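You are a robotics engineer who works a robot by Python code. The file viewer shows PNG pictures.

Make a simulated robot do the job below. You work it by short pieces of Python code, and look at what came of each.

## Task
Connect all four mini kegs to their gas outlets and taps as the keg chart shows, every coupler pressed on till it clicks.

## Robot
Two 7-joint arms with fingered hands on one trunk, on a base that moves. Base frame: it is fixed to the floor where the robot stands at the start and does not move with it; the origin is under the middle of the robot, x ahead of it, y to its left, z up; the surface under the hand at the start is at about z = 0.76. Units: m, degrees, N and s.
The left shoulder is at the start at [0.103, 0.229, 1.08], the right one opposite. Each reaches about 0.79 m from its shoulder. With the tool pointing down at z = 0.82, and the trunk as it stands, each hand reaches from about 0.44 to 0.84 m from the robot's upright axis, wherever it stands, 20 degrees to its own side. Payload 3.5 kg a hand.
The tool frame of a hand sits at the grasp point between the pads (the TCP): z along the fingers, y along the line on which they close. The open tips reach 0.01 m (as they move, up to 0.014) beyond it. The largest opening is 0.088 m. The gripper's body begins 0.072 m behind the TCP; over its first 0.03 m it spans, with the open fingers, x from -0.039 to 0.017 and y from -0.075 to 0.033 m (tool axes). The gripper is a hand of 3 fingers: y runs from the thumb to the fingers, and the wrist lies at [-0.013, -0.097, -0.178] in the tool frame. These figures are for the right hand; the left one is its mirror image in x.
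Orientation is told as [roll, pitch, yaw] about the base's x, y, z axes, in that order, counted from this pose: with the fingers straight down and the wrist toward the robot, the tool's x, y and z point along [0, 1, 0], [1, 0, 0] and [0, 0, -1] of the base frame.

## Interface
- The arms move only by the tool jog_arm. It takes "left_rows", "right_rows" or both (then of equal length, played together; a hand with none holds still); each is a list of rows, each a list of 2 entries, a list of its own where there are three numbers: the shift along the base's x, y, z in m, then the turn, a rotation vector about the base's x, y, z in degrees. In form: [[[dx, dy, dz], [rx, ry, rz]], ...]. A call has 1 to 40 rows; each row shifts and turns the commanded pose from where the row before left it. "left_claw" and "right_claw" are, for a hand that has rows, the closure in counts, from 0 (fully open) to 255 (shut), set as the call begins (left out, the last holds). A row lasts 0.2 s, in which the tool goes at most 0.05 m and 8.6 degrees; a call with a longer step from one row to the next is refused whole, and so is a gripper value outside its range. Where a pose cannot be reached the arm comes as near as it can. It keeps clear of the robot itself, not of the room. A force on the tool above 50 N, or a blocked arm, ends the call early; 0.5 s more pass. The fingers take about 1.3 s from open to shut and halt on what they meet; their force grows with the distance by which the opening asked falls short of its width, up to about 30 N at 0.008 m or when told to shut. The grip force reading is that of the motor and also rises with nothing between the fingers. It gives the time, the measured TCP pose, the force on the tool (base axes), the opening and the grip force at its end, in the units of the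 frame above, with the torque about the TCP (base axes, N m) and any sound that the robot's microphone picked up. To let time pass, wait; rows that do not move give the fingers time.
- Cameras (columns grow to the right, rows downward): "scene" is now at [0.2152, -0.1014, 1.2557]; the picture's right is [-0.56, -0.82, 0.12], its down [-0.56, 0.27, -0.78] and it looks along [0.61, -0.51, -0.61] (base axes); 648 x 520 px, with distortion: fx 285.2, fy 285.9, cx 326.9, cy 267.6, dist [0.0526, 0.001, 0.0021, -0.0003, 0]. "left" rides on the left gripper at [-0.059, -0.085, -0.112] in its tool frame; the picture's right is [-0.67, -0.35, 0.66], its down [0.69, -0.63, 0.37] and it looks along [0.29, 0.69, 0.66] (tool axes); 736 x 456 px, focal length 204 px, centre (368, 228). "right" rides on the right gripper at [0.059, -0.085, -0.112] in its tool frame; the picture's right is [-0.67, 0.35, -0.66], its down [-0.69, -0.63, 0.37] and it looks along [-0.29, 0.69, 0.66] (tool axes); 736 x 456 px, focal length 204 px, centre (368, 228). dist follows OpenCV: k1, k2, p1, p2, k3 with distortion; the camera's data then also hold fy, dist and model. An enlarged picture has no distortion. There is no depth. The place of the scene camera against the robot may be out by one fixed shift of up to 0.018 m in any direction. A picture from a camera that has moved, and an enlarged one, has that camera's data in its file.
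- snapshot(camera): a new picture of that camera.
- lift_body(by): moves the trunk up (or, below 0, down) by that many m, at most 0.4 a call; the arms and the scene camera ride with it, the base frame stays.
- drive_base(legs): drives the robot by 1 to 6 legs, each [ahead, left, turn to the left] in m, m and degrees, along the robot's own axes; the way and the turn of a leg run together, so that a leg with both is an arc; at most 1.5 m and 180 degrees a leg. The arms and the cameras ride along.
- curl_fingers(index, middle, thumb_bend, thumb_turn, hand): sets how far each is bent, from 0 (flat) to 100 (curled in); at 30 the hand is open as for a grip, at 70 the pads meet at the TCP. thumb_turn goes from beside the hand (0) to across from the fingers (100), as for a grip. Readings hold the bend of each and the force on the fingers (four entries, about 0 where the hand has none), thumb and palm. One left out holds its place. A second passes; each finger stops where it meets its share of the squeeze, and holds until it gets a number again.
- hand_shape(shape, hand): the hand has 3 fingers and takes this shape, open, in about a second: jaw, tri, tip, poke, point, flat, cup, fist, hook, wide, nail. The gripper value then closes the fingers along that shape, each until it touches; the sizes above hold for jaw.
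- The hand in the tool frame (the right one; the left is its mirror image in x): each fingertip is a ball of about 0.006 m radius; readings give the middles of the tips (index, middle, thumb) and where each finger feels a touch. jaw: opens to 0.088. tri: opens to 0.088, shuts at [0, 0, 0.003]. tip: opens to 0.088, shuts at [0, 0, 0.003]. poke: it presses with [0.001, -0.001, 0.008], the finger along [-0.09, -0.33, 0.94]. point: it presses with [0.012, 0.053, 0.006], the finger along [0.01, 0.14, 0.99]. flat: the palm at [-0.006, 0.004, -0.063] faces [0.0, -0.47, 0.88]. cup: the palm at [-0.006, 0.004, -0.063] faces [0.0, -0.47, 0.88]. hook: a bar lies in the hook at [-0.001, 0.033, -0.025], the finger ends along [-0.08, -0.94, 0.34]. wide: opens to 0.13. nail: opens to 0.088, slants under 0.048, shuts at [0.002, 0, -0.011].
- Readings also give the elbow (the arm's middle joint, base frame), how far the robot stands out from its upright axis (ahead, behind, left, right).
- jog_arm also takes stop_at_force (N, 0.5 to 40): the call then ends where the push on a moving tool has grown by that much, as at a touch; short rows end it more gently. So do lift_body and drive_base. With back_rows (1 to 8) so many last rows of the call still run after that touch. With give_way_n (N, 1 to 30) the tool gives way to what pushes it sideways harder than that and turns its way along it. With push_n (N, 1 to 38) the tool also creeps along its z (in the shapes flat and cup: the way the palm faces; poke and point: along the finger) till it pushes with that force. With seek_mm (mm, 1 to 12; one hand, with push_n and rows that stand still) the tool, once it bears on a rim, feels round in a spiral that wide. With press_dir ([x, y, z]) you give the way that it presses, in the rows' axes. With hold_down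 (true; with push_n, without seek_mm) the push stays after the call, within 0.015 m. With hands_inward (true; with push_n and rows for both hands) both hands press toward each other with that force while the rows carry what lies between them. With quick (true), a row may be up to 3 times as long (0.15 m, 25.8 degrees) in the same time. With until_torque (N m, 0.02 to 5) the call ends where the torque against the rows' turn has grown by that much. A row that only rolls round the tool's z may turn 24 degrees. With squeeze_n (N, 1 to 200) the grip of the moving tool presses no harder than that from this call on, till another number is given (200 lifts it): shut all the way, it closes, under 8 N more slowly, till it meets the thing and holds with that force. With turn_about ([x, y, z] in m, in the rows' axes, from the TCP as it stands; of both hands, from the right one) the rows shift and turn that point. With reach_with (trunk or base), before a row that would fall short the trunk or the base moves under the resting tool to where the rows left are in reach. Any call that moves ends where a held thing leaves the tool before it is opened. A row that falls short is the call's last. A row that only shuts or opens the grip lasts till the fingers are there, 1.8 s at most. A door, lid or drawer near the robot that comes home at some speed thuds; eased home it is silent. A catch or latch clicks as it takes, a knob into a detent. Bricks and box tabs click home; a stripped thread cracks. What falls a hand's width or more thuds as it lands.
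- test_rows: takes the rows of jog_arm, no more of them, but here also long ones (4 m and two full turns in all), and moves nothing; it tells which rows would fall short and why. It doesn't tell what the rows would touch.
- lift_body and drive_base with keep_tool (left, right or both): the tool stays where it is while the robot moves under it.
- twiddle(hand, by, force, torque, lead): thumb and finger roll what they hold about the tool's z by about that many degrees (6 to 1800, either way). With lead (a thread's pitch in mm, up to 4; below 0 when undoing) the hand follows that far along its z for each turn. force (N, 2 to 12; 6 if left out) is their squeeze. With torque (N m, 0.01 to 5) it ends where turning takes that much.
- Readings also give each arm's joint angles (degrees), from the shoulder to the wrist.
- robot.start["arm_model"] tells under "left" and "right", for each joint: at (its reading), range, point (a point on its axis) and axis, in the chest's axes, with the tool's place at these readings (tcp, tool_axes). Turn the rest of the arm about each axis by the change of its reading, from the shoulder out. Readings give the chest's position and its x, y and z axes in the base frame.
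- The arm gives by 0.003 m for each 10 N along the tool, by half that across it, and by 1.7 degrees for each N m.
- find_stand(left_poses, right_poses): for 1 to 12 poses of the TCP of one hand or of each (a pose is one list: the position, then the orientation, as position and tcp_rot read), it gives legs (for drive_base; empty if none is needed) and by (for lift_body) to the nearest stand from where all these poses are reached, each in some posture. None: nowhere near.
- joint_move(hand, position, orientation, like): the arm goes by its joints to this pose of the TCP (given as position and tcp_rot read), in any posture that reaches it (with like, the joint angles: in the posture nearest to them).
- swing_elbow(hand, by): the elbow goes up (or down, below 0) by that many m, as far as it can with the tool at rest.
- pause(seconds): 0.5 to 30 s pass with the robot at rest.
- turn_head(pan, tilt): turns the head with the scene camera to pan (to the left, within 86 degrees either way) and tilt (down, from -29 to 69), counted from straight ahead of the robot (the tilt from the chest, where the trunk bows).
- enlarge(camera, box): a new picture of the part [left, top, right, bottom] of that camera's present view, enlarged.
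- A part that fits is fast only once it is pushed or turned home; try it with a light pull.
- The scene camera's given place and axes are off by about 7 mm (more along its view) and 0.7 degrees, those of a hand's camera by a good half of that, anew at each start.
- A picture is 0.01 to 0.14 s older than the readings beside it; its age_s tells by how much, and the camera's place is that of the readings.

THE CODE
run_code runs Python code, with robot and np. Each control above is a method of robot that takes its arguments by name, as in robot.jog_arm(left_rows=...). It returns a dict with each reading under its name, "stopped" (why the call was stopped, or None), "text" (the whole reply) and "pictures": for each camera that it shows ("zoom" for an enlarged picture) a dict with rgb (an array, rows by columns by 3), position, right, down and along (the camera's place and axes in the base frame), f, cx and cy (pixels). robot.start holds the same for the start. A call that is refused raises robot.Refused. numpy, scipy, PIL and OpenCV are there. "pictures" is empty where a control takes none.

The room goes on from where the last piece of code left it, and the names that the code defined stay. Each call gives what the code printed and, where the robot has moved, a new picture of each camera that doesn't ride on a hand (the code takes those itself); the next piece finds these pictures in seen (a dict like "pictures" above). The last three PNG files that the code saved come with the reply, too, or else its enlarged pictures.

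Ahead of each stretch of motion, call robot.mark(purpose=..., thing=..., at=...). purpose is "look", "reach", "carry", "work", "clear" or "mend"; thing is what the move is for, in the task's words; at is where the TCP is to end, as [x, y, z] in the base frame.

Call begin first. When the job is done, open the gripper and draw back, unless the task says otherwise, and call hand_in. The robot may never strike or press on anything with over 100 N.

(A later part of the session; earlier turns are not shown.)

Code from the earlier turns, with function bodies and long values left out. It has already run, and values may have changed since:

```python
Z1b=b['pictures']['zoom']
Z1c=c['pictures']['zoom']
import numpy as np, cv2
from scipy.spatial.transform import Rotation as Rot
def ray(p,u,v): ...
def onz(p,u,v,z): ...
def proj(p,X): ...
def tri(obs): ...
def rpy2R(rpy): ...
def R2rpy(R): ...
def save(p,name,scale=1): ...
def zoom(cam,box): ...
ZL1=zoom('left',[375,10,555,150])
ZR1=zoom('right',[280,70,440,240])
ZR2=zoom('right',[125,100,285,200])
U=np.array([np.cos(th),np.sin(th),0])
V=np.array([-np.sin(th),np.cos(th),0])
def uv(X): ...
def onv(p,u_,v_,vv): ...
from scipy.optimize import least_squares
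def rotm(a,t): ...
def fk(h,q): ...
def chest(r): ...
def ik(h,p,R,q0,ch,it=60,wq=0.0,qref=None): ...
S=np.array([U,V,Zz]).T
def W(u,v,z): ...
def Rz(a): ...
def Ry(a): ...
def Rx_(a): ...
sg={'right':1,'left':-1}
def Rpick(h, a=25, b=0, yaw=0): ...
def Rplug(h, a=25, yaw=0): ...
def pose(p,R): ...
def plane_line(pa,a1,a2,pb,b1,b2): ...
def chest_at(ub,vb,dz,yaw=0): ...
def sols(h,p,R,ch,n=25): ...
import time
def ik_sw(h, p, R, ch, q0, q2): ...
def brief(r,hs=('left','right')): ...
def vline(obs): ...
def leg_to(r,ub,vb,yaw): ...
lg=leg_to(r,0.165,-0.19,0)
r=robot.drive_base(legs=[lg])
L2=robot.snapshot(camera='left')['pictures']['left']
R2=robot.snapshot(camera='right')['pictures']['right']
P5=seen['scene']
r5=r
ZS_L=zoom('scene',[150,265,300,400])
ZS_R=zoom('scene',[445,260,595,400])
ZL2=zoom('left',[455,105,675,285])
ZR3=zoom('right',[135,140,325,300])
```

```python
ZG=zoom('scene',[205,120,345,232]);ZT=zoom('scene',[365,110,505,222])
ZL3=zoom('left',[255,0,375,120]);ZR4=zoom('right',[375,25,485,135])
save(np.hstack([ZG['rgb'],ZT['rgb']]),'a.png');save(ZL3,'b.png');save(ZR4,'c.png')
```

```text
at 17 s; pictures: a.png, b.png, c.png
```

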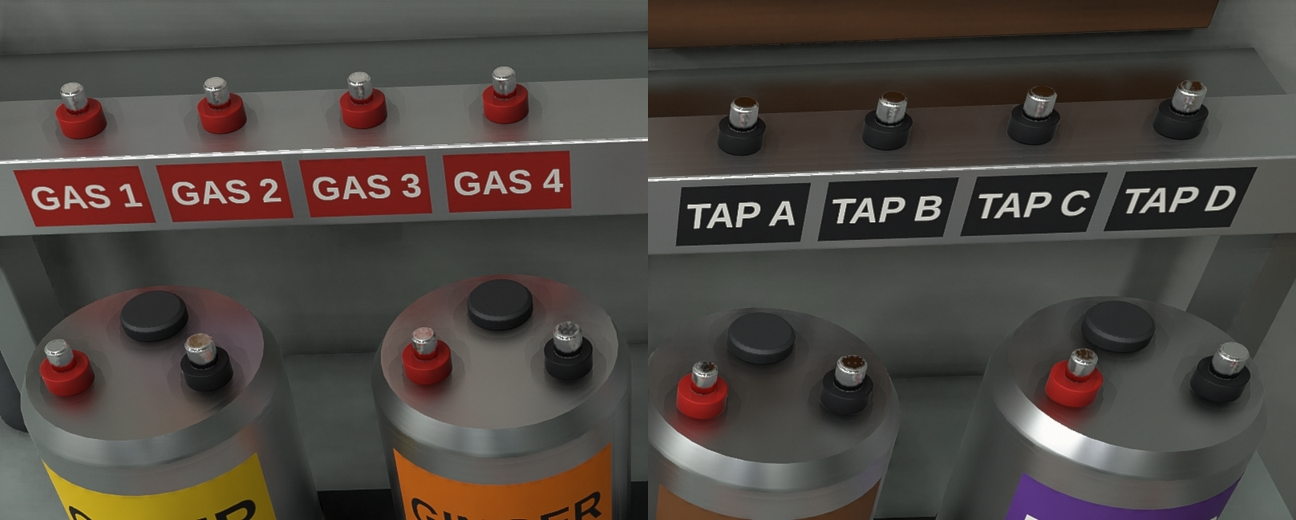

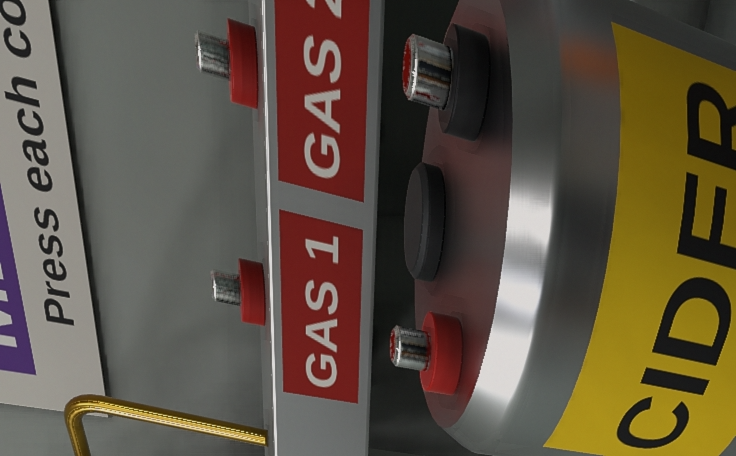

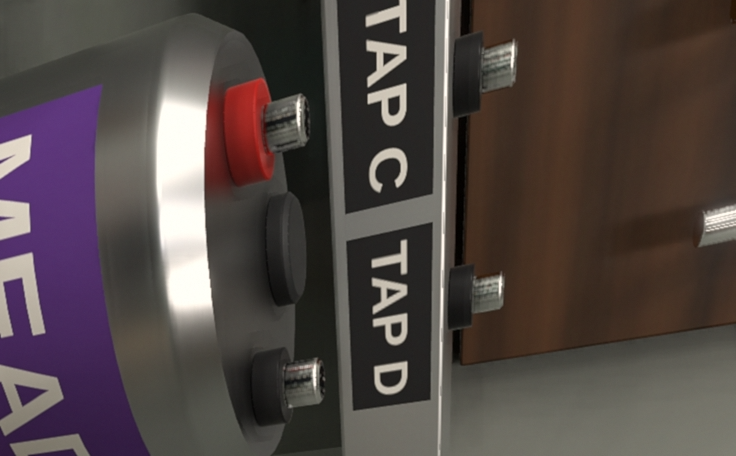

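```python
open('/workdir/b.py','w').write('''
from scipy import ndimage as ndi
from scipy.spatial import ConvexHull
CAL={c:np.zeros(6) for c in('scene','left','right')}
def corr(p,cam,cal=None):
    x=(cal or CAL)[cam];Rc=np.array([p['right'],p['down'],p['along']]).T
    u_,s_,vt=np.linalg.svd(Rc);Rc=u_@vt
    R2=Rc@Rot.from_rotvec(x[3:]).as_matrix();q=dict(p)
    q['position']=np.array(p['position'])+Rc@x[:3];q['right'],q['down'],q['along']=R2.T
    return q
def seg(p,seed,col,rad=90):
    im=cv2.GaussianBlur(p['rgb'],(0,0),0.8).astype(float);u_,v_=int(seed[0]),int(seed[1])
    if col=='r':
        f=(im[...,0]-im[...,1])/(im[...,0]+im[...,1]+10);m=f>0.5*np.median(f[v_-2:v_+3,u_-2:u_+3])
    else:
        g=im.mean(2);y0,y1,x0,x1=max(0,v_-rad),v_+rad,max(0,u_-rad),u_+rad
        lo=np.median(g[v_-3:v_+4,u_-3:u_+4]);hi=np.percentile(g[y0:y1,x0:x1],60);m=g<lo+0.36*(hi-lo)
    m=ndi.binary_closing(m,iterations=1);m=ndi.binary_fill_holes(m)
    lab,n=ndi.label(m);m0=lab==lab[v_,u_]
    d=ndi.distance_transform_edt(m0);k=max(1,int(d[v_,u_]*0.45))
    m1=cv2.morphologyEx(m0.astype(np.uint8),cv2.MORPH_OPEN,cv2.getStructuringElement(cv2.MORPH_ELLIPSE,(2*k+1,2*k+1)))>0
    lab,n=ndi.label(m1);m1=lab==lab[v_,u_]
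    m2=m0&ndi.binary_dilation(m1,iterations=max(2,k//2))
    cs,_=cv2.findContours(m2.astype(np.uint8),cv2.RETR_EXTERNAL,cv2.CHAIN_APPROX_NONE)
    c=max(cs,key=len)[:,0,:].astype(float);c=c[np.linspace(0,len(c)-1,40).astype(int)]
    mu=c.mean(0);dd=c-mu;c=c+0.5*dd/np.linalg.norm(dd,axis=1)[:,None]
    return c
_t=np.linspace(0,2*np.pi,36,endpoint=False)
def cylpts(c,a,rad,ln):
    a=np.array(a,float);a=a/np.linalg.norm(a);e1=np.cross(a,[0.3,0.2,0.93] if abs(a[2])<0.8 else [1,0,0]);e1/=np.linalg.norm(e1);e2=np.cross(a,e1)
    ring=rad*(np.outer(np.cos(_t),e1)+np.outer(np.sin(_t),e2))
    return np.vstack([c+a*ln/2+ring,c-a*ln/2+ring])
def sil(p,c,a,rad,ln,pts):
    H=ConvexHull(proj(p,cylpts(c,a,rad,ln))).equations
    return (pts@H[:,:2].T+H[:,2]).max(1)
def draw_cyl(im,p,c,a,rad,ln,col=(0,255,0)):
    P=proj(p,cylpts(c,a,rad,ln));h=ConvexHull(P).vertices
    cv2.polylines(im,[(P[h]*16).astype(np.int32)],True,col,1,cv2.LINE_AA,4)
''')
exec(open('/workdir/b.py').read())
PO=[]
def add(p,cam,d):
    for k,px in d.items(): PO.append((k,p,cam,np.array(px,float)))
add(ZG,'scene',dict(G1=(72,89),G2=(215,83),G3=(358,78),G4=(503,73),Cr=(56,346),Cb=(200,342),Gr=(423,334),Gb=(567,329),a1=(14,171),a2=(36,226),a3=(140,166),a4=(156,222),a5=(156,165),a6=(171,222),a7=(570,151),a8=(572,208)))
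add(ZT,'scene',dict(TA=(96,103),TB=(245,98),TC=(394,92),TD=(544,86),Sr=(58,367),Sb=(204,362),Mr=(437,356),Mb=(587,351),b1=(459,173),b2=(442,231),b3=(474,172),b4=(456,231),b5=(609,167),b6=(585,226)))
add(ZL3,'left',dict(G2=(197,52),G1=(212,286),Cb=(409,67),Cr=(395,346),a1=(283,391),a2=(358,403),a3=(280,210),a4=(362,230),a5=(280,180),a6=(363,202)))
add(ZR4,'right',dict(TC=(516,61),TD=(503,290),Mr=(305,120),Mb=(321,380),b1=(433,195),b2=(345,214),b3=(432,222),b4=(347,240),b5=(430,400),b6=(353,410)))
add(Z1b,'scene',dict(G1=(118,93),G2=(243,96),G3=(365,99),G4=(484,102),Cr=(98,289),Cb=(237,289),Gr=(449,290),Gb=(579,290),a1=(55,153),a2=(55,206),a3=(170,155),a4=(168,208),a5=(185,155),a6=(184,208),a7=(542,162),a8=(538,213)))
add(Z1c,'scene',dict(TA=(100,106),TB=(214,109),TC=(324,112),TD=(432,115),Sr=(134,295),Sb=(259,295),Mr=(447,297),Mb=(564,298),b1=(392,171),b2=(382,220),b3=(406,171),b4=(396,220),b5=(501,173),b6=(490,221)))
add(ZL1,'left',dict(G1=(131,308),G2=(203,240),G3=(283,163),G4=(377,73),Cr=(209,432),Cb=(285,370),Gr=(431,257),Gb=(541,169),a1=(126,373),a2=(144,400),a7=(455,79),a8=(463,126)))
add(ZR1,'right',dict(G1=(362,52),G2=(396,107),G3=(430,161),G4=(463,213),Cr=(258,85),Cb=(296,141),Gr=(351,229),Gb=(387,283),m1=(102,162)))
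add(ZS_L,'scene',dict(m1=(267,36)));add(ZL2,'left',dict(m1=(76,165)));add(ZR2,'right',dict(m1=(622,141)))
add(ZS_R,'scene',dict(m2=(242,25)));add(ZR3,'right',dict(m2=(560,135)))
CO=[]
def addc(p,cam,d):
    for k,px in d.items(): CO.append((k,p,cam,seg(p,px,k[0])))
addc(ZS_L,'scene',dict(w1L=(180,462),r1L=(318,390),r2L=(266,304),w2L=(153,273),r3L=(312,186),r4L=(298,120)))
addc(ZS_R,'scene',dict(w1R=(390,445),r1R=(480,375),r2R=(362,281),w2R=(222,246),r3R=(336,185),w3R=(182,129),r4R=(262,89),w4R=(285,46)))
addc(ZL2,'left',dict(r2L=(485,275),w2L=(285,380),r3L=(303,155),w3L=(156,274),r4L=(190,153)))
addc(ZR3,'right',dict(r2R=(295,375),w2R=(208,190),r3R=(424,287),w3R=(394,92),r4R=(500,172),w4R=(559,180)))
addc(ZR2,'right',dict(w1L=(100,198),r1L=(278,303),r2L=(345,225),w2L=(310,108),r3L=(498,226),w3L=(465,109),r4L=(555,191),w4L=(652,219)))
CO.append(('w4L',ZS_L,'scene',seg(ZS_L,(355,55),'w')))
ims={}
for k,p,cam,c in CO:
    im=ims.setdefault(id(p),p['rgb'].copy())
    for x in c: cv2.circle(im,tuple(np.round(x).astype(int)),1,(0,255,0),-1)
L_=list(ims.values())
save(np.hstack(L_[:2]),'a.png');save(np.hstack(L_[2:4]),'b.png');save(L_[4],'c.png')
```

```text
at 17 s; pictures: a.png, b.png, c.png
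```

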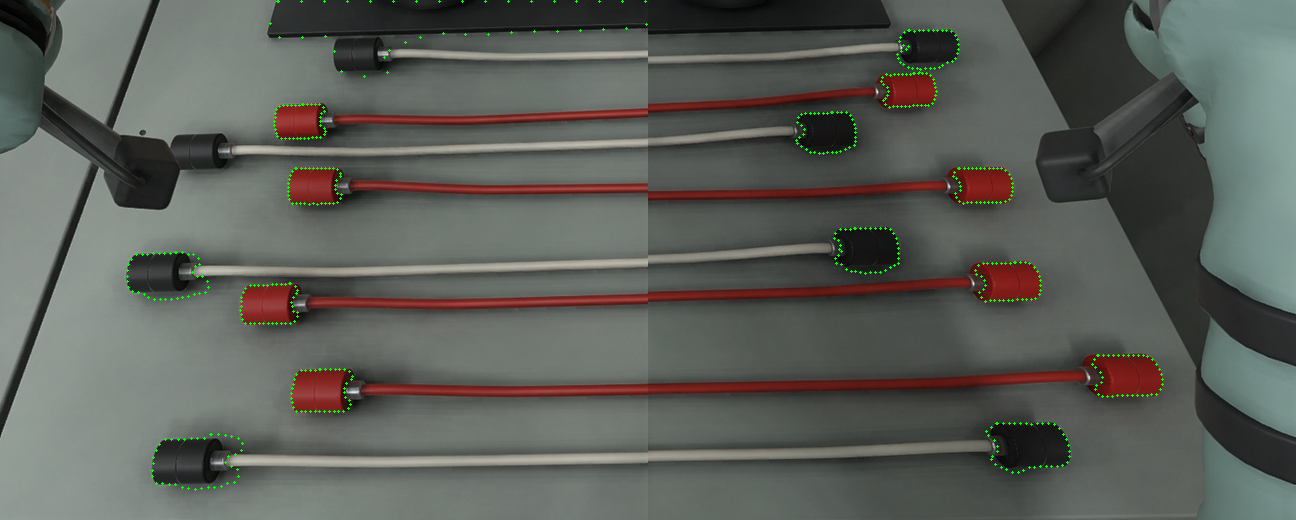

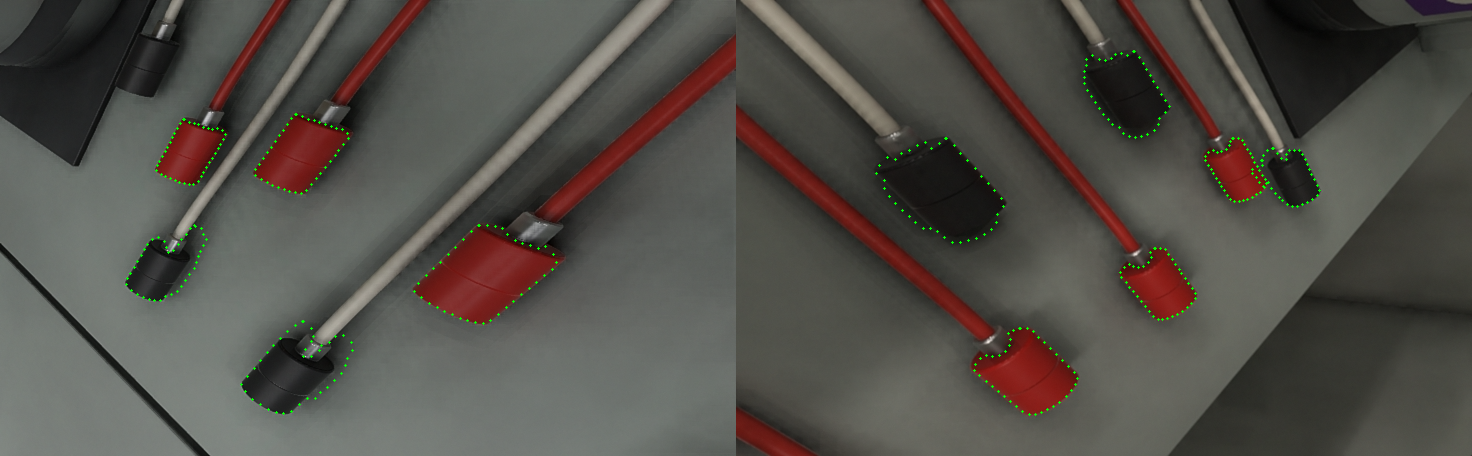

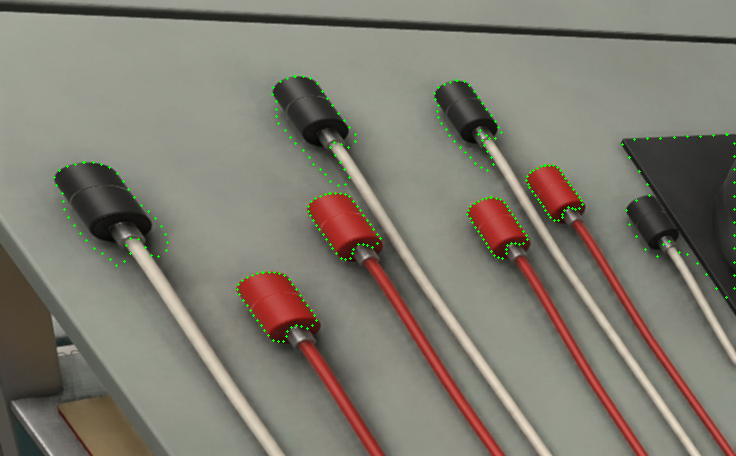

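```python
def ba(PO,CO,verbose=True,extra=None):
    pn=sorted({o[0] for o in PO});cn=sorted({o[0] for o in CO})
    X0={k:tri([(corr(p,c),*px) for kk,p,c,px in PO if kk==k])[0] for k in pn}
    C0={k:np.mean([onz(corr(p,c),*ct.mean(0),0.772) for kk,p,c,ct in CO if kk==k],0) for k in cn}
    x0=np.r_[CAL['scene'],CAL['left'],CAL['right'],0.014,0.036,0.772,np.concatenate([X0[k] for k in pn]),np.concatenate([[*C0[k][:2],0] for k in cn])]
    def un(x):
        cal=dict(scene=x[:6],left=x[6:12],right=x[12:18]);n=21+3*len(pn)
        return cal,x[18],x[19],x[20],dict(zip(pn,x[21:n].reshape(-1,3))),dict(zip(cn,x[n:].reshape(-1,3)))
    def f(x):
        cal,rad,ln,zc,X,Cc=un(x);res=[];cache={}
        def cp(p,c):
            if id(p) not in cache: cache[id(p)]=corr(p,c,cal)
            return cache[id(p)]
        for k,p,c,px in PO: res.append((proj(cp(p,c),X[k])-px)/1.5)
        for k,p,c,ct in CO:
            res.append(sil(cp(p,c),np.r_[Cc[k][:2],zc],Rz(np.degrees(Cc[k][2]))@V,rad,ln,ct)/3)
        res.append(cal['scene']/np.r_[[0.01]*3,[0.01]*3]);res.append(cal['left']/np.r_[[0.003]*3,[0.005]*3]);res.append(cal['right']/np.r_[[0.003]*3,[0.005]*3])
        res.append(np.array([Cc[k][2] for k in cn])/0.1)
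        return np.concatenate(res)
    s=least_squares(f,x0,loss='soft_l1',x_scale=0.01,max_nfev=25)
    cal,rad,ln,zc,X,Cc=un(s.x)
    if verbose:
        print('cost',s.cost,'rad',rad,'len',ln,'zc',zc)
        for c in cal: print(c,cal[c][:3],np.degrees(cal[c][3:]))
        e=s.fun[:2*len(PO)].reshape(-1,2)*1.5;print('rms px',np.sqrt((e**2).mean()),[(o[0],o[2],x.round(1)) for o,x in zip(PO,e) if np.abs(x).max()>3])
    return cal,rad,ln,zc,X,Cc
COr=[o for o in CO if o[0][0]=='r']
t0=time.time();cal,rad,ln,zc,X,Cc=ba(PO,COr);print(time.time()-t0)
for k in X: print(k,uv(X[k]))
for k in Cc: print(k,uv([*Cc[k][:2],zc]),np.degrees(Cc[k][2]).round(1))
```

```text
cost 152.02706373224552 rad 0.011081941891281064 len 0.024787527063614544 zc 0.7796982651172226
scene [ 0.0084  0.004  -0.0039] [-0.0574 -0.9588  0.5487]
left [ 0.0007  0.0074 -0.0079] [-0.2209 -0.0037 -0.0537]
right [ 0.0016  0.0043 -0.0068] [ 0.1646 -0.3997  0.0297]
rms px 0.7147807801092836 [('b2', 'scene', array([-3.6,  0.5])), ('b3', 'scene', array([ 3.2, -0.1]))]
41.66839385032654
Cb [ 0.8293 -0.021   0.981 ]
Cr [0.828  0.0494 0.981 ]
G1 [0.967  0.0551 1.0358]
G2 [ 0.968  -0.02    1.0358]
G3 [ 0.9671 -0.095   1.0364]
G4 [ 0.9651 -0.1698  1.0376]
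Gb [ 0.8289 -0.2009  0.9823]
Gr [ 0.8282 -0.131   0.982 ]
Mb [ 0.8275 -0.5586  0.9846]
Mr [ 0.8281 -0.4894  0.9841]
Sb [ 0.827  -0.3797  0.9846]
Sr [ 0.8291 -0.3111  0.9826]
TA [ 0.9677 -0.3389  1.037 ]
TB [ 0.9661 -0.4133  1.0379]
TC [ 0.967  -0.4879  1.0378]
TD [ 0.9679 -0.5628  1.0376]
a1 [0.936  0.0874 1.0093]
a2 [0.9373 0.088  0.9752]
a3 [0.9381 0.0218 1.0086]
a4 [0.9368 0.022  0.9756]
a5 [0.938  0.0126 1.0087]
a6 [0.9355 0.0128 0.9761]
a7 [ 0.9367 -0.2034  1.0098]
a8 [ 0.9406 -0.2034  0.974 ]
b1 [ 0.9372 -0.5213  1.0109]
b2 [ 0.9368 -0.5213  0.9779]
b3 [ 0.9374 -0.53    1.0108]
b4 [ 0.9361 -0.5299  0.9782]
b5 [ 0.9378 -0.5956  1.0109]
b6 [ 0.9374 -0.5957  0.978 ]
m1 [0.7596 0.1218 0.7708]
m2 [ 0.7598 -0.6286  0.7774]
r1L [0.508  0.0273 0.7797] 0.4
r1R [ 0.5131 -0.674   0.7797] 0.4
r2L [0.5593 0.0693 0.7797] 0.7
r2R [ 0.5696 -0.6321  0.7797] 0.7
r3L [0.6359 0.0593 0.7797] -1.3
r3R [ 0.6333 -0.6418  0.7797] -0.5
r4L [0.6832 0.0794 0.7797] 1.4
r4R [ 0.7051 -0.6212  0.7797] 1.9
at 17 s; pictures: none, as the robot has not moved
```

```python
open('/workdir/b2.py','w').write('''
def edges(p,c,a,rad,ln,win=8,n=60,col='w'):
    P=proj(p,cylpts(c,a,rad,ln));P=P[ConvexHull(P).vertices];P=np.vstack([P,P[:1]])
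    d=np.r_[0,np.cumsum(np.linalg.norm(np.diff(P,axis=0),axis=1))];t=np.linspace(0,d[-1],n,endpoint=False)
    f=lambda t:np.stack([np.interp(t%d[-1],d,P[:,0]),np.interp(t%d[-1],d,P[:,1])],1)
    Q=f(t);T=f(t+2)-f(t-2);T/=np.linalg.norm(T,axis=1)[:,None];N=np.stack([T[:,1],-T[:,0]],1)
    N*=np.sign(((Q-P.mean(0))*N).sum(1))[:,None]
    if '_f'+col not in p:
        im=cv2.GaussianBlur(p['rgb'].astype(np.float32),(0,0),0.9)
        p['_f'+col]=-(im[...,0]-im[...,1])/(im[...,0]+im[...,1]+15) if col=='r' else np.log(im.mean(2)+8)
    F=p['_f'+col];s=np.arange(-win,win+0.01,0.5);out=[]
    for q,nn in zip(Q,N):
        xs=q+s[:,None]*nn
        if xs.min()<1 or xs[:,0].max()>F.shape[1]-2 or xs[:,1].max()>F.shape[0]-2: continue
        v=ndi.map_coordinates(F,[xs[:,1],xs[:,0]],order=1);g=np.gradient(v,0.5);i=np.argmax(g*np.exp(-(s/win)**2*0.5))
        if g[i]>(0.04 if col=='r' else 0.05) and 0<i<len(s)-1: out.append(xs[i])
    return np.array(out).reshape(-1,2)
def fit_lying(views,c,yaw,col,zfix=None,wins=(14,7,4),vis=None):
    x=np.r_[c,np.radians(yaw)];cv=[corr(p,cam) for p,cam in views]
    for w in wins:
        E=[edges(p,x[:3],Rz(np.degrees(x[3]))@V,RAD,LEN,w,col=col) for p in cv]
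        def f(y):
            r_=[sil(p,y[:3],Rz(np.degrees(y[3]))@V,RAD,LEN,e) for p,e in zip(cv,E) if len(e)]
            return np.concatenate(r_+[[(y[2]-zfix)/0.0002 if zfix else 0,y[3]/0.1]])
        s=least_squares(f,x,loss='cauchy',f_scale=1.0,x_scale=[.001,.001,.001,.05]);x=s.x
    if vis is not None:
        for (p0,_),p,e in zip(views,cv,E):
            im=vis.setdefault(id(p0),p['rgb'].copy());draw_cyl(im,p,x[:3],Rz(np.degrees(x[3]))@V,RAD,LEN)
    return x[:3],np.degrees(x[3]),np.median(np.abs(s.fun)),E
''')
exec(open('/workdir/b2.py').read())
CAL=cal;RAD,LEN,ZC=0.0113,0.0255,zc;POST={k:X[k] for k in X if k[0].isupper()}
seedsL=dict(w1=(187,461),r1=(322,390),r2=(271,304),w2=(158,272),r3=(316,186),w3=(200,150),r4=(301,120),w4=(358,54))
seedsR=dict(w1=(382,445),r1=(475,375),r2=(358,281),w2=(219,246),r3=(333,185),w3=(179,129),r4=(259,89),w4=(282,46))
CP={};vis={}
for side,Zs,sd in(('L',ZS_L,seedsL),('R',ZS_R,seedsR)):
    for k,px in sd.items():
        c=onz(corr(Zs,'scene'),*px,ZC)
        c,yw,e,E=fit_lying([(Zs,'scene')],c,0,k[0],zfix=ZC,wins=(6,4),vis=vis);CP[k+side]=(c,yw);print(k+side,uv(c),round(yw,1),round(e,2))
save(np.hstack(list(vis.values())),'a.png')
Ps=corr(P5,'scene')
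print('table edge',[uv(onz(Ps,*px,ZC-RAD)) for px in [(128,409),(350,406),(583,403)]])
print('base front',[uv(onz(Ps,320,448,z)) for z in (0.2,0.3,0.5,0.6)],'shelf',uv(onz(Ps,320,420,0.44)))
Zk=corr(ZG,'scene');print('keg top',[uv(onz(Zk,*px,0.958)) for px in [(150,286),(150,428),(36,360),(263,352),(154,312)]])
```

```text
w1L [0.4707 0.0928 0.7797] 0.4 0.45
r1L [0.5079 0.0268 0.7797] -0.4 0.49
r2L [0.5589 0.0682 0.7797] 0.3 0.5
w2L [0.5796 0.1415 0.7797] 0.7 0.49
r3L [0.6361 0.0585 0.7797] -0.6 0.34
w3L [0.6622 0.1395 0.7797] 1.4 0.43
r4L [0.6835 0.0784 0.7797] 0.6 0.47
w4L [0.736  0.0508 0.7797] -0.5 0.55
w1R [ 0.4759 -0.606   0.7797] 0.8 0.55
r1R [ 0.5131 -0.6718  0.7797] 0.1 0.5
r2R [ 0.5695 -0.6304  0.7797] 0.9 0.47
w2R [ 0.5931 -0.5569  0.7797] 1.8 0.81
r3R [ 0.6332 -0.6401  0.7797] -0.2 0.48
w3R [ 0.6756 -0.5583  0.7797] 1.3 0.64
r4R [ 0.7051 -0.6199  0.7797] 2.5 0.44
w4R [ 0.7404 -0.6478  0.7797] 0.7 0.49
table edge [array([0.4342, 0.2057, 0.7684]), array([ 0.4304, -0.2381,  0.7684]), array([ 0.4423, -0.6805,  0.7684])]
base front [array([ 0.4129, -0.1478,  0.2   ]), array([ 0.4039, -0.1533,  0.3   ]), array([ 0.3859, -0.1644,  0.5   ]), array([ 0.3769, -0.17  ,  0.6   ])] shelf [ 0.4592 -0.1599  0.44  ]
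keg top [array([0.9052, 0.0243, 0.958 ]), array([0.7932, 0.0032, 0.958 ]), array([0.8466, 0.0723, 0.958 ]), array([ 0.8479, -0.0448,  0.958 ]), array([0.8829, 0.018 , 0.958 ])]
at 17 s; pictures: a.png
```

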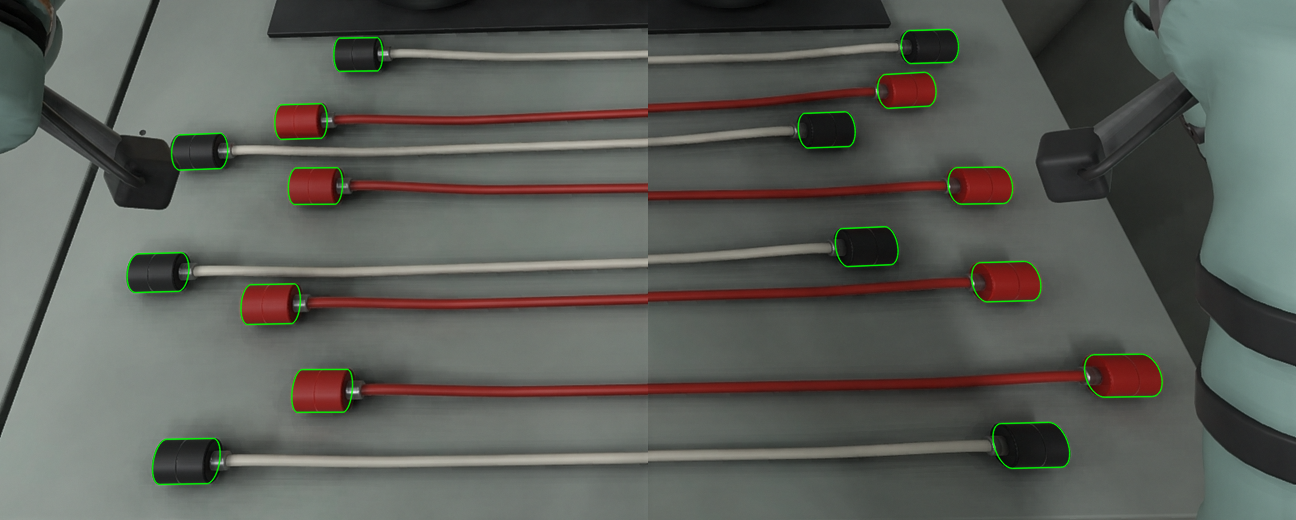

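```python
TILT=Rot.from_rotvec(np.radians(1.3)*U).as_matrix()
def chest_at(ub,vb,dz,yaw=0):
    x=0.048-0.363*dz;pit=15.5-70.6*dz;z=1.0605+1.04*dz
    Rb=S@Rz(yaw)@Rx_(1.2);return W(ub,vb,0)+Rb@np.array([x,0,z]),Rb@Ry(pit)
print(chest_at(0.1636,-0.1832,0.15),chest(r5))
def wrist(h,p,R): return p+R@np.array([-0.013*sg[h],-0.097,-0.178])
def shoulder(h,ch): return ch[0]+ch[1]@np.array([0.0437,-sg[h]*0.2378,0.0135])
for dz in (0.08,0.0,-0.06):
    ch=chest_at(0.1636,-0.1832,dz);print('dz',dz,uv(shoulder('left',ch)),uv(shoulder('right',ch)))
    for h,ks in (('left',['G1','G2','G3','G4','Cr','Cb','Gb','Sb']),('right',['G3','Gr','Sr','TA','TB','TC','TD'])):
        s_=''
        for k in ks:
            s_+=' %s:'%k+'/'.join('%.2f'%np.linalg.norm(wrist(h,POST[k]+[0,0,0.015],Rplug(h,28,yw))-shoulder(h,ch)) for yw in (0,20,40))
        print('  ',h,s_)
```

```text
(array([ 0.088 , -0.246 ,  1.2162]), array([[ 0.9518,  0.2973,  0.0755],
       [-0.2946,  0.9546, -0.0454],
       [-0.0856,  0.0209,  0.9961]])) (array([ 0.1095, -0.2465,  1.2172]), array([[ 0.9511,  0.298 ,  0.0812],
       [-0.2955,  0.9544, -0.0423],
       [-0.0901,  0.0162,  0.9958]]))
dz 0.08 [0.2279 0.0305 1.1543] [ 0.2279 -0.445   1.1443]
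   left  G1:0.58/0.55/0.56 G2:0.60/0.56/0.55 G3:0.62/0.58/0.56 G4:0.65/0.60/0.58 Cr:0.45/0.42/0.42 Cb:0.47/0.43/0.42 Gb:0.55/0.50/0.47 Sb:0.67/0.61/0.57
   right  G3:0.73/0.67/0.64 Gr:0.60/0.55/0.51 Sr:0.50/0.45/0.43 TA:0.61/0.57/0.56 TB:0.59/0.56/0.55 TC:0.58/0.55/0.56 TD:0.58/0.56/0.57
dz 0.0 [0.2573 0.0323 1.0666] [ 0.2573 -0.4432  1.0566]
   left  G1:0.55/0.53/0.53 G2:0.57/0.53/0.53 G3:0.59/0.55/0.53 G4:0.62/0.58/0.55 Cr:0.42/0.38/0.39 Cb:0.44/0.40/0.39 Gb:0.53/0.47/0.43 Sb:0.65/0.59/0.54
   right  G3:0.71/0.65/0.61 Gr:0.58/0.52/0.48 Sr:0.47/0.42/0.40 TA:0.59/0.55/0.53 TB:0.56/0.53/0.53 TC:0.55/0.53/0.53 TD:0.55/0.54/0.55
dz -0.06 [0.2791 0.0337 1.0008] [ 0.2791 -0.4418  0.9909]
   left  G1:0.54/0.52/0.52 G2:0.56/0.52/0.52 G3:0.58/0.54/0.52 G4:0.62/0.57/0.54 Cr:0.40/0.37/0.37 Cb:0.42/0.38/0.37 Gb:0.51/0.46/0.42 Sb:0.64/0.58/0.53
   right  G3:0.70/0.64/0.61 Gr:0.57/0.51/0.46 Sr:0.46/0.41/0.38 TA:0.58/0.54/0.52 TB:0.56/0.52/0.52 TC:0.54/0.52/0.52 TD:0.54/0.53/0.54
at 17 s; pictures: none, as the robot has not moved
```

```python
open('/workdir/m.py','w').write('''
from scipy.interpolate import PchipInterpolator
from scipy.spatial.transform import Slerp
def cur(r,h): return np.array(r[h+'_position']),rpy2R(r[h+'_tcp_rot'])
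def dense(wps):
    # wps: [(p,R)...]; corner-rounded path, 200 samples, with its 'cost' length
    P=np.array([w[0] for w in wps],float);Rs=Rot.from_matrix(np.array([w[1] for w in wps]))
    d=[max(np.linalg.norm(P[i+1]-P[i]),0.33*(Rs[i+1]*Rs[i].inv()).magnitude(),1e-5) for i in range(len(P)-1)]
    s=np.r_[0,np.cumsum(d)];t=np.linspace(0,s[-1],200)
    Q=PchipInterpolator(s,P)(t) if len(P)>2 else P[0]+np.outer(t/s[-1],P[1]-P[0])
    return t,Q,Slerp(s,Rs)
def plan(r,paths,step=0.032,nmin=2,tail=0):
    D={h:dense([cur(r,h)]+list(w)) for h,w in paths.items()}
    L=max(d[0][-1] for d in D.values());n=max(nmin,int(np.ceil(L/step*1.15)))
    while True:
        w=np.minimum(1,np.minimum(np.arange(n)+0.8,n-np.arange(n)-0.4)/2.2);f=np.r_[0,np.cumsum(w)]/w.sum()
        rows={};ok=True
        for h,(t,Q,sl) in D.items():
            tt=np.clip(f*t[-1],0,t[-1]);p=np.stack([np.interp(tt,t,Q[:,i]) for i in range(3)],1);R=sl(tt)
            dp=np.diff(p,axis=0);dr=np.degrees((R[1:]*R[:-1].inv()).as_rotvec())
            if np.linalg.norm(dp,axis=1).max()>min(0.048,step*1.3) or np.linalg.norm(dr,axis=1).max()>8.2: ok=False
            rows[h+'_rows']=[[[float(x) for x in a],[float(x) for x in b]] for a,b in zip(dp,dr)]+[[[0,0,0],[0,0,0]]]*tail
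        if ok: return rows
        n+=1
def go(paths,step=0.032,nmin=2,tail=0,test=True,show=True,**kw):
    global r
    rows=plan(r,paths,step,nmin,tail)
    if test:
        t=robot.test_rows(**rows)['text']
        if not t.startswith('every row is in reach'): print('TEST:',t);raise RuntimeError('reach')
    r=robot.jog_arm(**rows,**kw)
    if show:
        brief(r,list(paths))
        for h,w in paths.items(): print('   err',h,(S.T@(np.array(r[h+'_position'])-w[-1][0])*1000).round(1),np.degrees(Rot.from_matrix(cur(r,h)[1]@w[-1][1].T).magnitude()).round(1))
        print('   out',r['stands out'],{k:v for k,v in r.items() if 'sound' in k or 'hear' in k})
    return r
def zat(cam,X,half,snap=None):
    p=snap or robot.snapshot(camera=cam)['pictures'][cam];c=proj(corr(p,cam),X);H,Wd=p['rgb'].shape[:2]
    hw=half*Wd/H;c=np.clip(c,[hw,half],[Wd-hw,H-half])
    return zoom(cam,[c[0]-hw,c[1]-half,c[0]+hw,c[1]+half])
def L3(x): return [float(a) for a in x]
def mark(purpose,thing,at): robot.mark(purpose=purpose,thing=thing,at=L3(at))
''')
exec(open('/workdir/m.py').read())
mark('reach','both couplers of a white line',CP['w3R'][0])
r=robot.lift_body(by=-0.12)
brief(r);print(r['stands out'],r['chest axes'])
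L3p=robot.snapshot(camera='left')['pictures']['left'];R3p=robot.snapshot(camera='right')['pictures']['right']
save(L3p,'l.png');save(R3p,'r.png')
```

```text
t 18.8 stopped None base [0.1017, -0.2237, -17.3] chest [0.1489, -0.2558, 1.0921]
  left uvz [0.595  0.1238 0.8652] rot [33.3, -0.2, -17.5] F [-0.6, -0.3, -1.6] open 0.0875 gf 0.0 elb [0.311 0.056 0.785] q [20.5, 0.9, 4.8, 142.7, 22.4, -133.9, 21.5]
  right uvz [ 0.5957 -0.6046  0.8595] rot [-33.0, -0.2, -17.3] F [0.9, -1.0, 0.4] open 0.088 gf 0.1 elb [ 0.321 -0.449  0.791] q [22.5, 4.5, 25.0, 140.3, 32.5, -127.8, 6.9]
[0.494, 0.258, 0.326, 0.44] [[0.9303, -0.2865, -0.2289], [0.2977, 0.9545, 0.0153], [0.2141, -0.0823, 0.9733]]
at 19 s; pictures: scene, l.png, r.png
```

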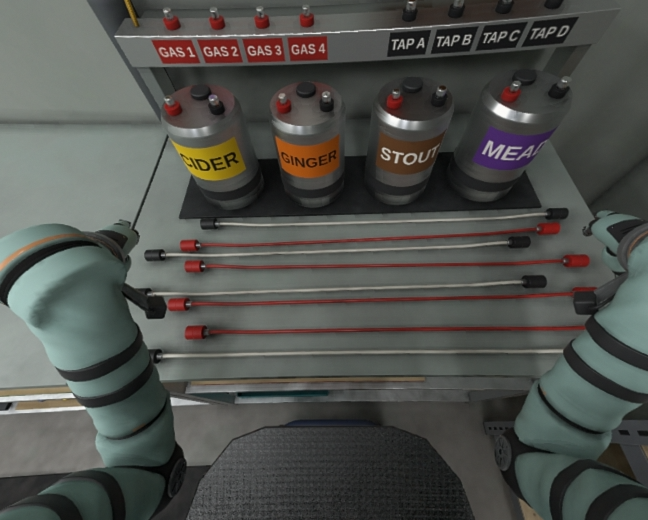

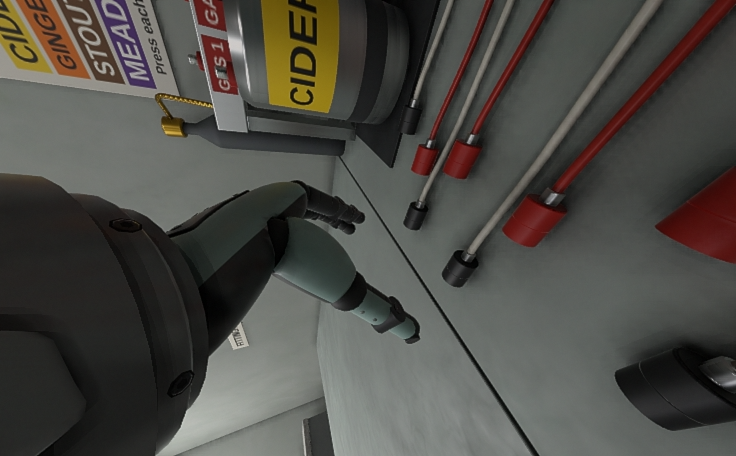

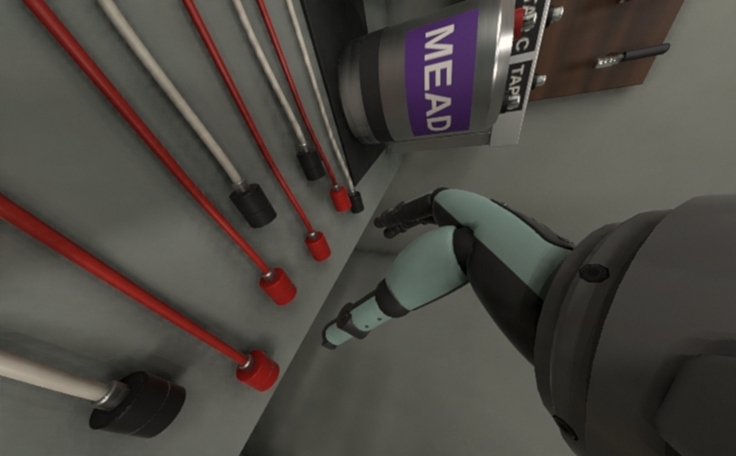

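```python
P6=seen['scene'];r6=r
ZL4=zoom('left',[385,110,595,300]);ZR5=zoom('right',[200,135,400,310]);ZR6=zoom('right',[80,330,300,450])
ZS6L=zoom('scene',[135,205,255,345]);ZS6R=zoom('scene',[490,195,610,300]);ZS6G=zoom('scene',[150,0,350,125]);ZS6T=zoom('scene',[380,0,580,125])
vis={}
for Zs,cam,side in((ZL4,'left','L'),(ZR5,'right','R'),(ZR6,'right','R'),(ZS6L,'scene','L'),(ZS6R,'scene','R')):
    im=Zs['rgb'].copy();pc=corr(Zs,cam)
    for k,(c,yw) in CP.items():
        if k[-1]==side and (c-pc['position'])@pc['along']>0.04: draw_cyl(im,pc,c,Rz(yw)@V,RAD,LEN)
    vis[id(Zs)]=im
v=list(vis.values());save(np.hstack(v[:2]),'a.png');save(np.hstack(v[3:]),'b.png');save(np.hstack([ZS6G['rgb'],ZS6T['rgb']]),'c.png')
for Zs in(ZS6G,ZS6T): print({k:proj(corr(Zs,'scene'),POST[k]).round() for k in POST if 0<proj(corr(Zs,'scene'),POST[k])[0]<648})
```

```text
{'Cb': array([200., 304.]), 'Cr': array([ 58., 310.]), 'G1': array([62., 40.]), 'G2': array([208.,  33.]), 'G3': array([355.,  26.]), 'G4': array([502.,  19.]), 'Gb': array([569., 288.]), 'Gr': array([424., 295.])}
{'Mb': array([605., 263.]), 'Mr': array([450., 269.]), 'Sb': array([210., 278.]), 'Sr': array([ 59., 285.]), 'TA': array([103.,   3.]), 'TB': array([259.,  -5.]), 'TC': array([416., -13.]), 'TD': array([575., -20.])}
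at 19 s; pictures: a.png, b.png, c.png
```

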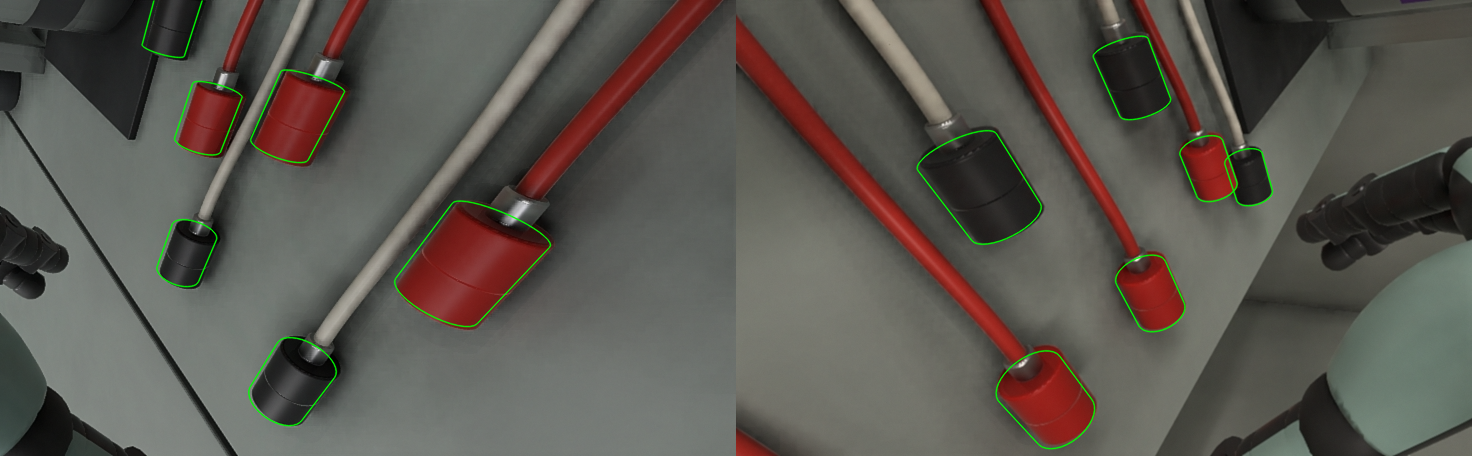

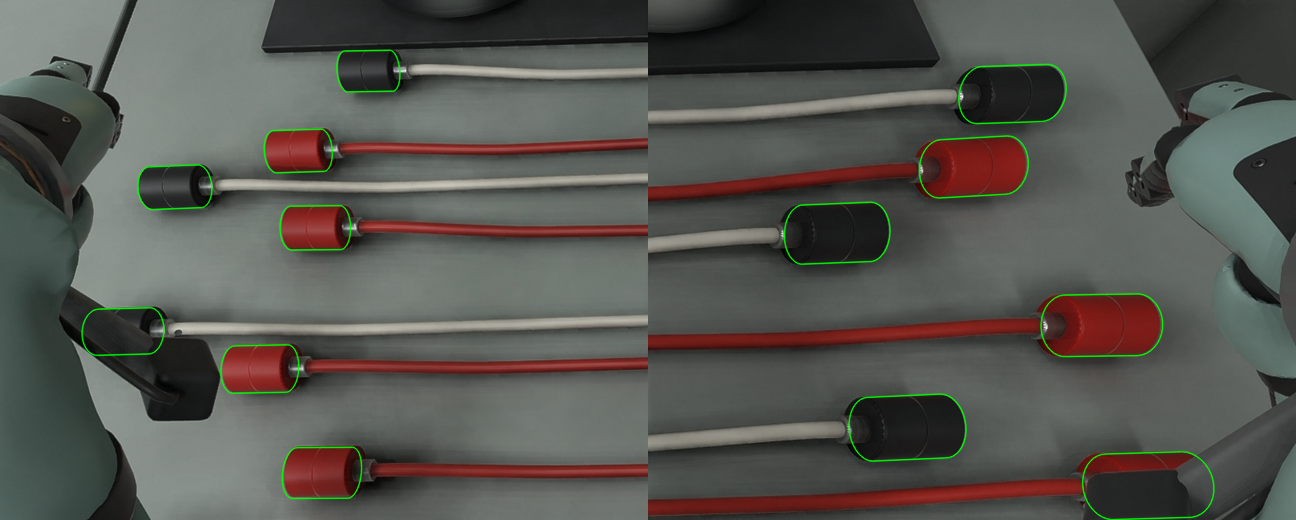

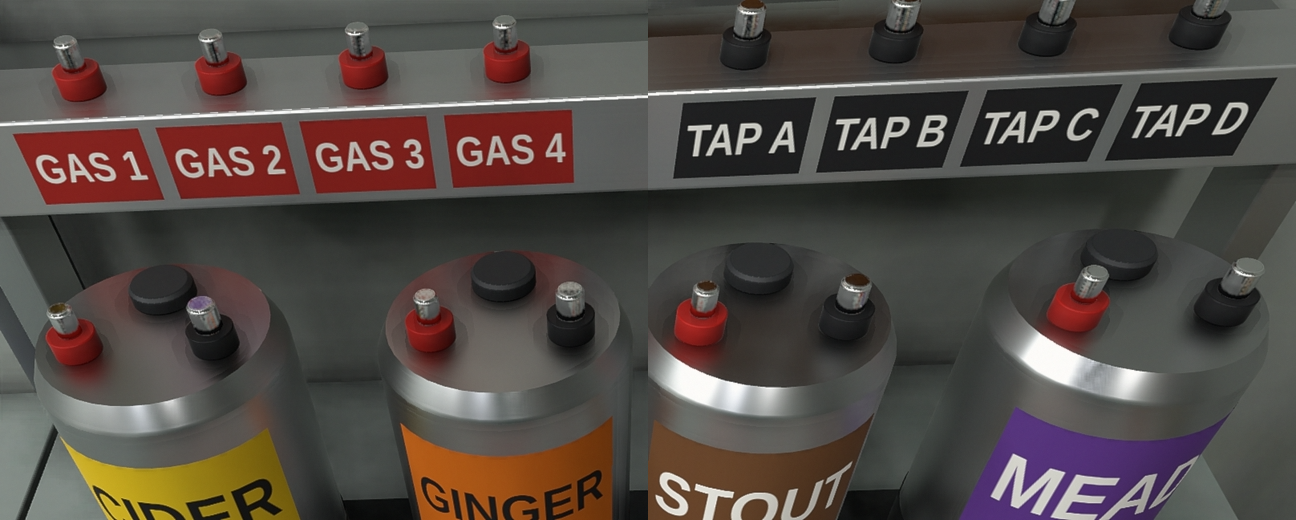

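```python
def tips(r,h):
    p,R=cur(r,h);return np.array(r[h+'_fingertips'])@R.T+p
def ball(im,p,c,rad,col):
    d=c-np.array(p['position']);D=np.linalg.norm(d);d/=D;e1=np.cross(d,[0,0,1.]);e1/=np.linalg.norm(e1);e2=np.cross(d,e1)
    P=proj(p,c+rad*(np.outer(np.cos(_t),e1)+np.outer(np.sin(_t),e2)))
    cv2.polylines(im,[(P*16).astype(np.int32)],True,col,1,cv2.LINE_AA,4)
out=[];FZ={}
for h in('left','right'):
    T=tips(r,h);row=[]
    for j,c in enumerate((T[:2].mean(0),T[2])):
        z=zat(h,c,38);FZ[h,j]=z;im=(255*(z['rgb']/255.)**0.6).astype(np.uint8)
        for t in T: ball(im,z,t,0.006,(255,0,0));ball(im,corr(z,h),t,0.006,(0,255,0))
        row.append(im)
    save(np.hstack(row),h[0]+'.png')
```

```text
at 19 s; pictures: l.png, r.png
```

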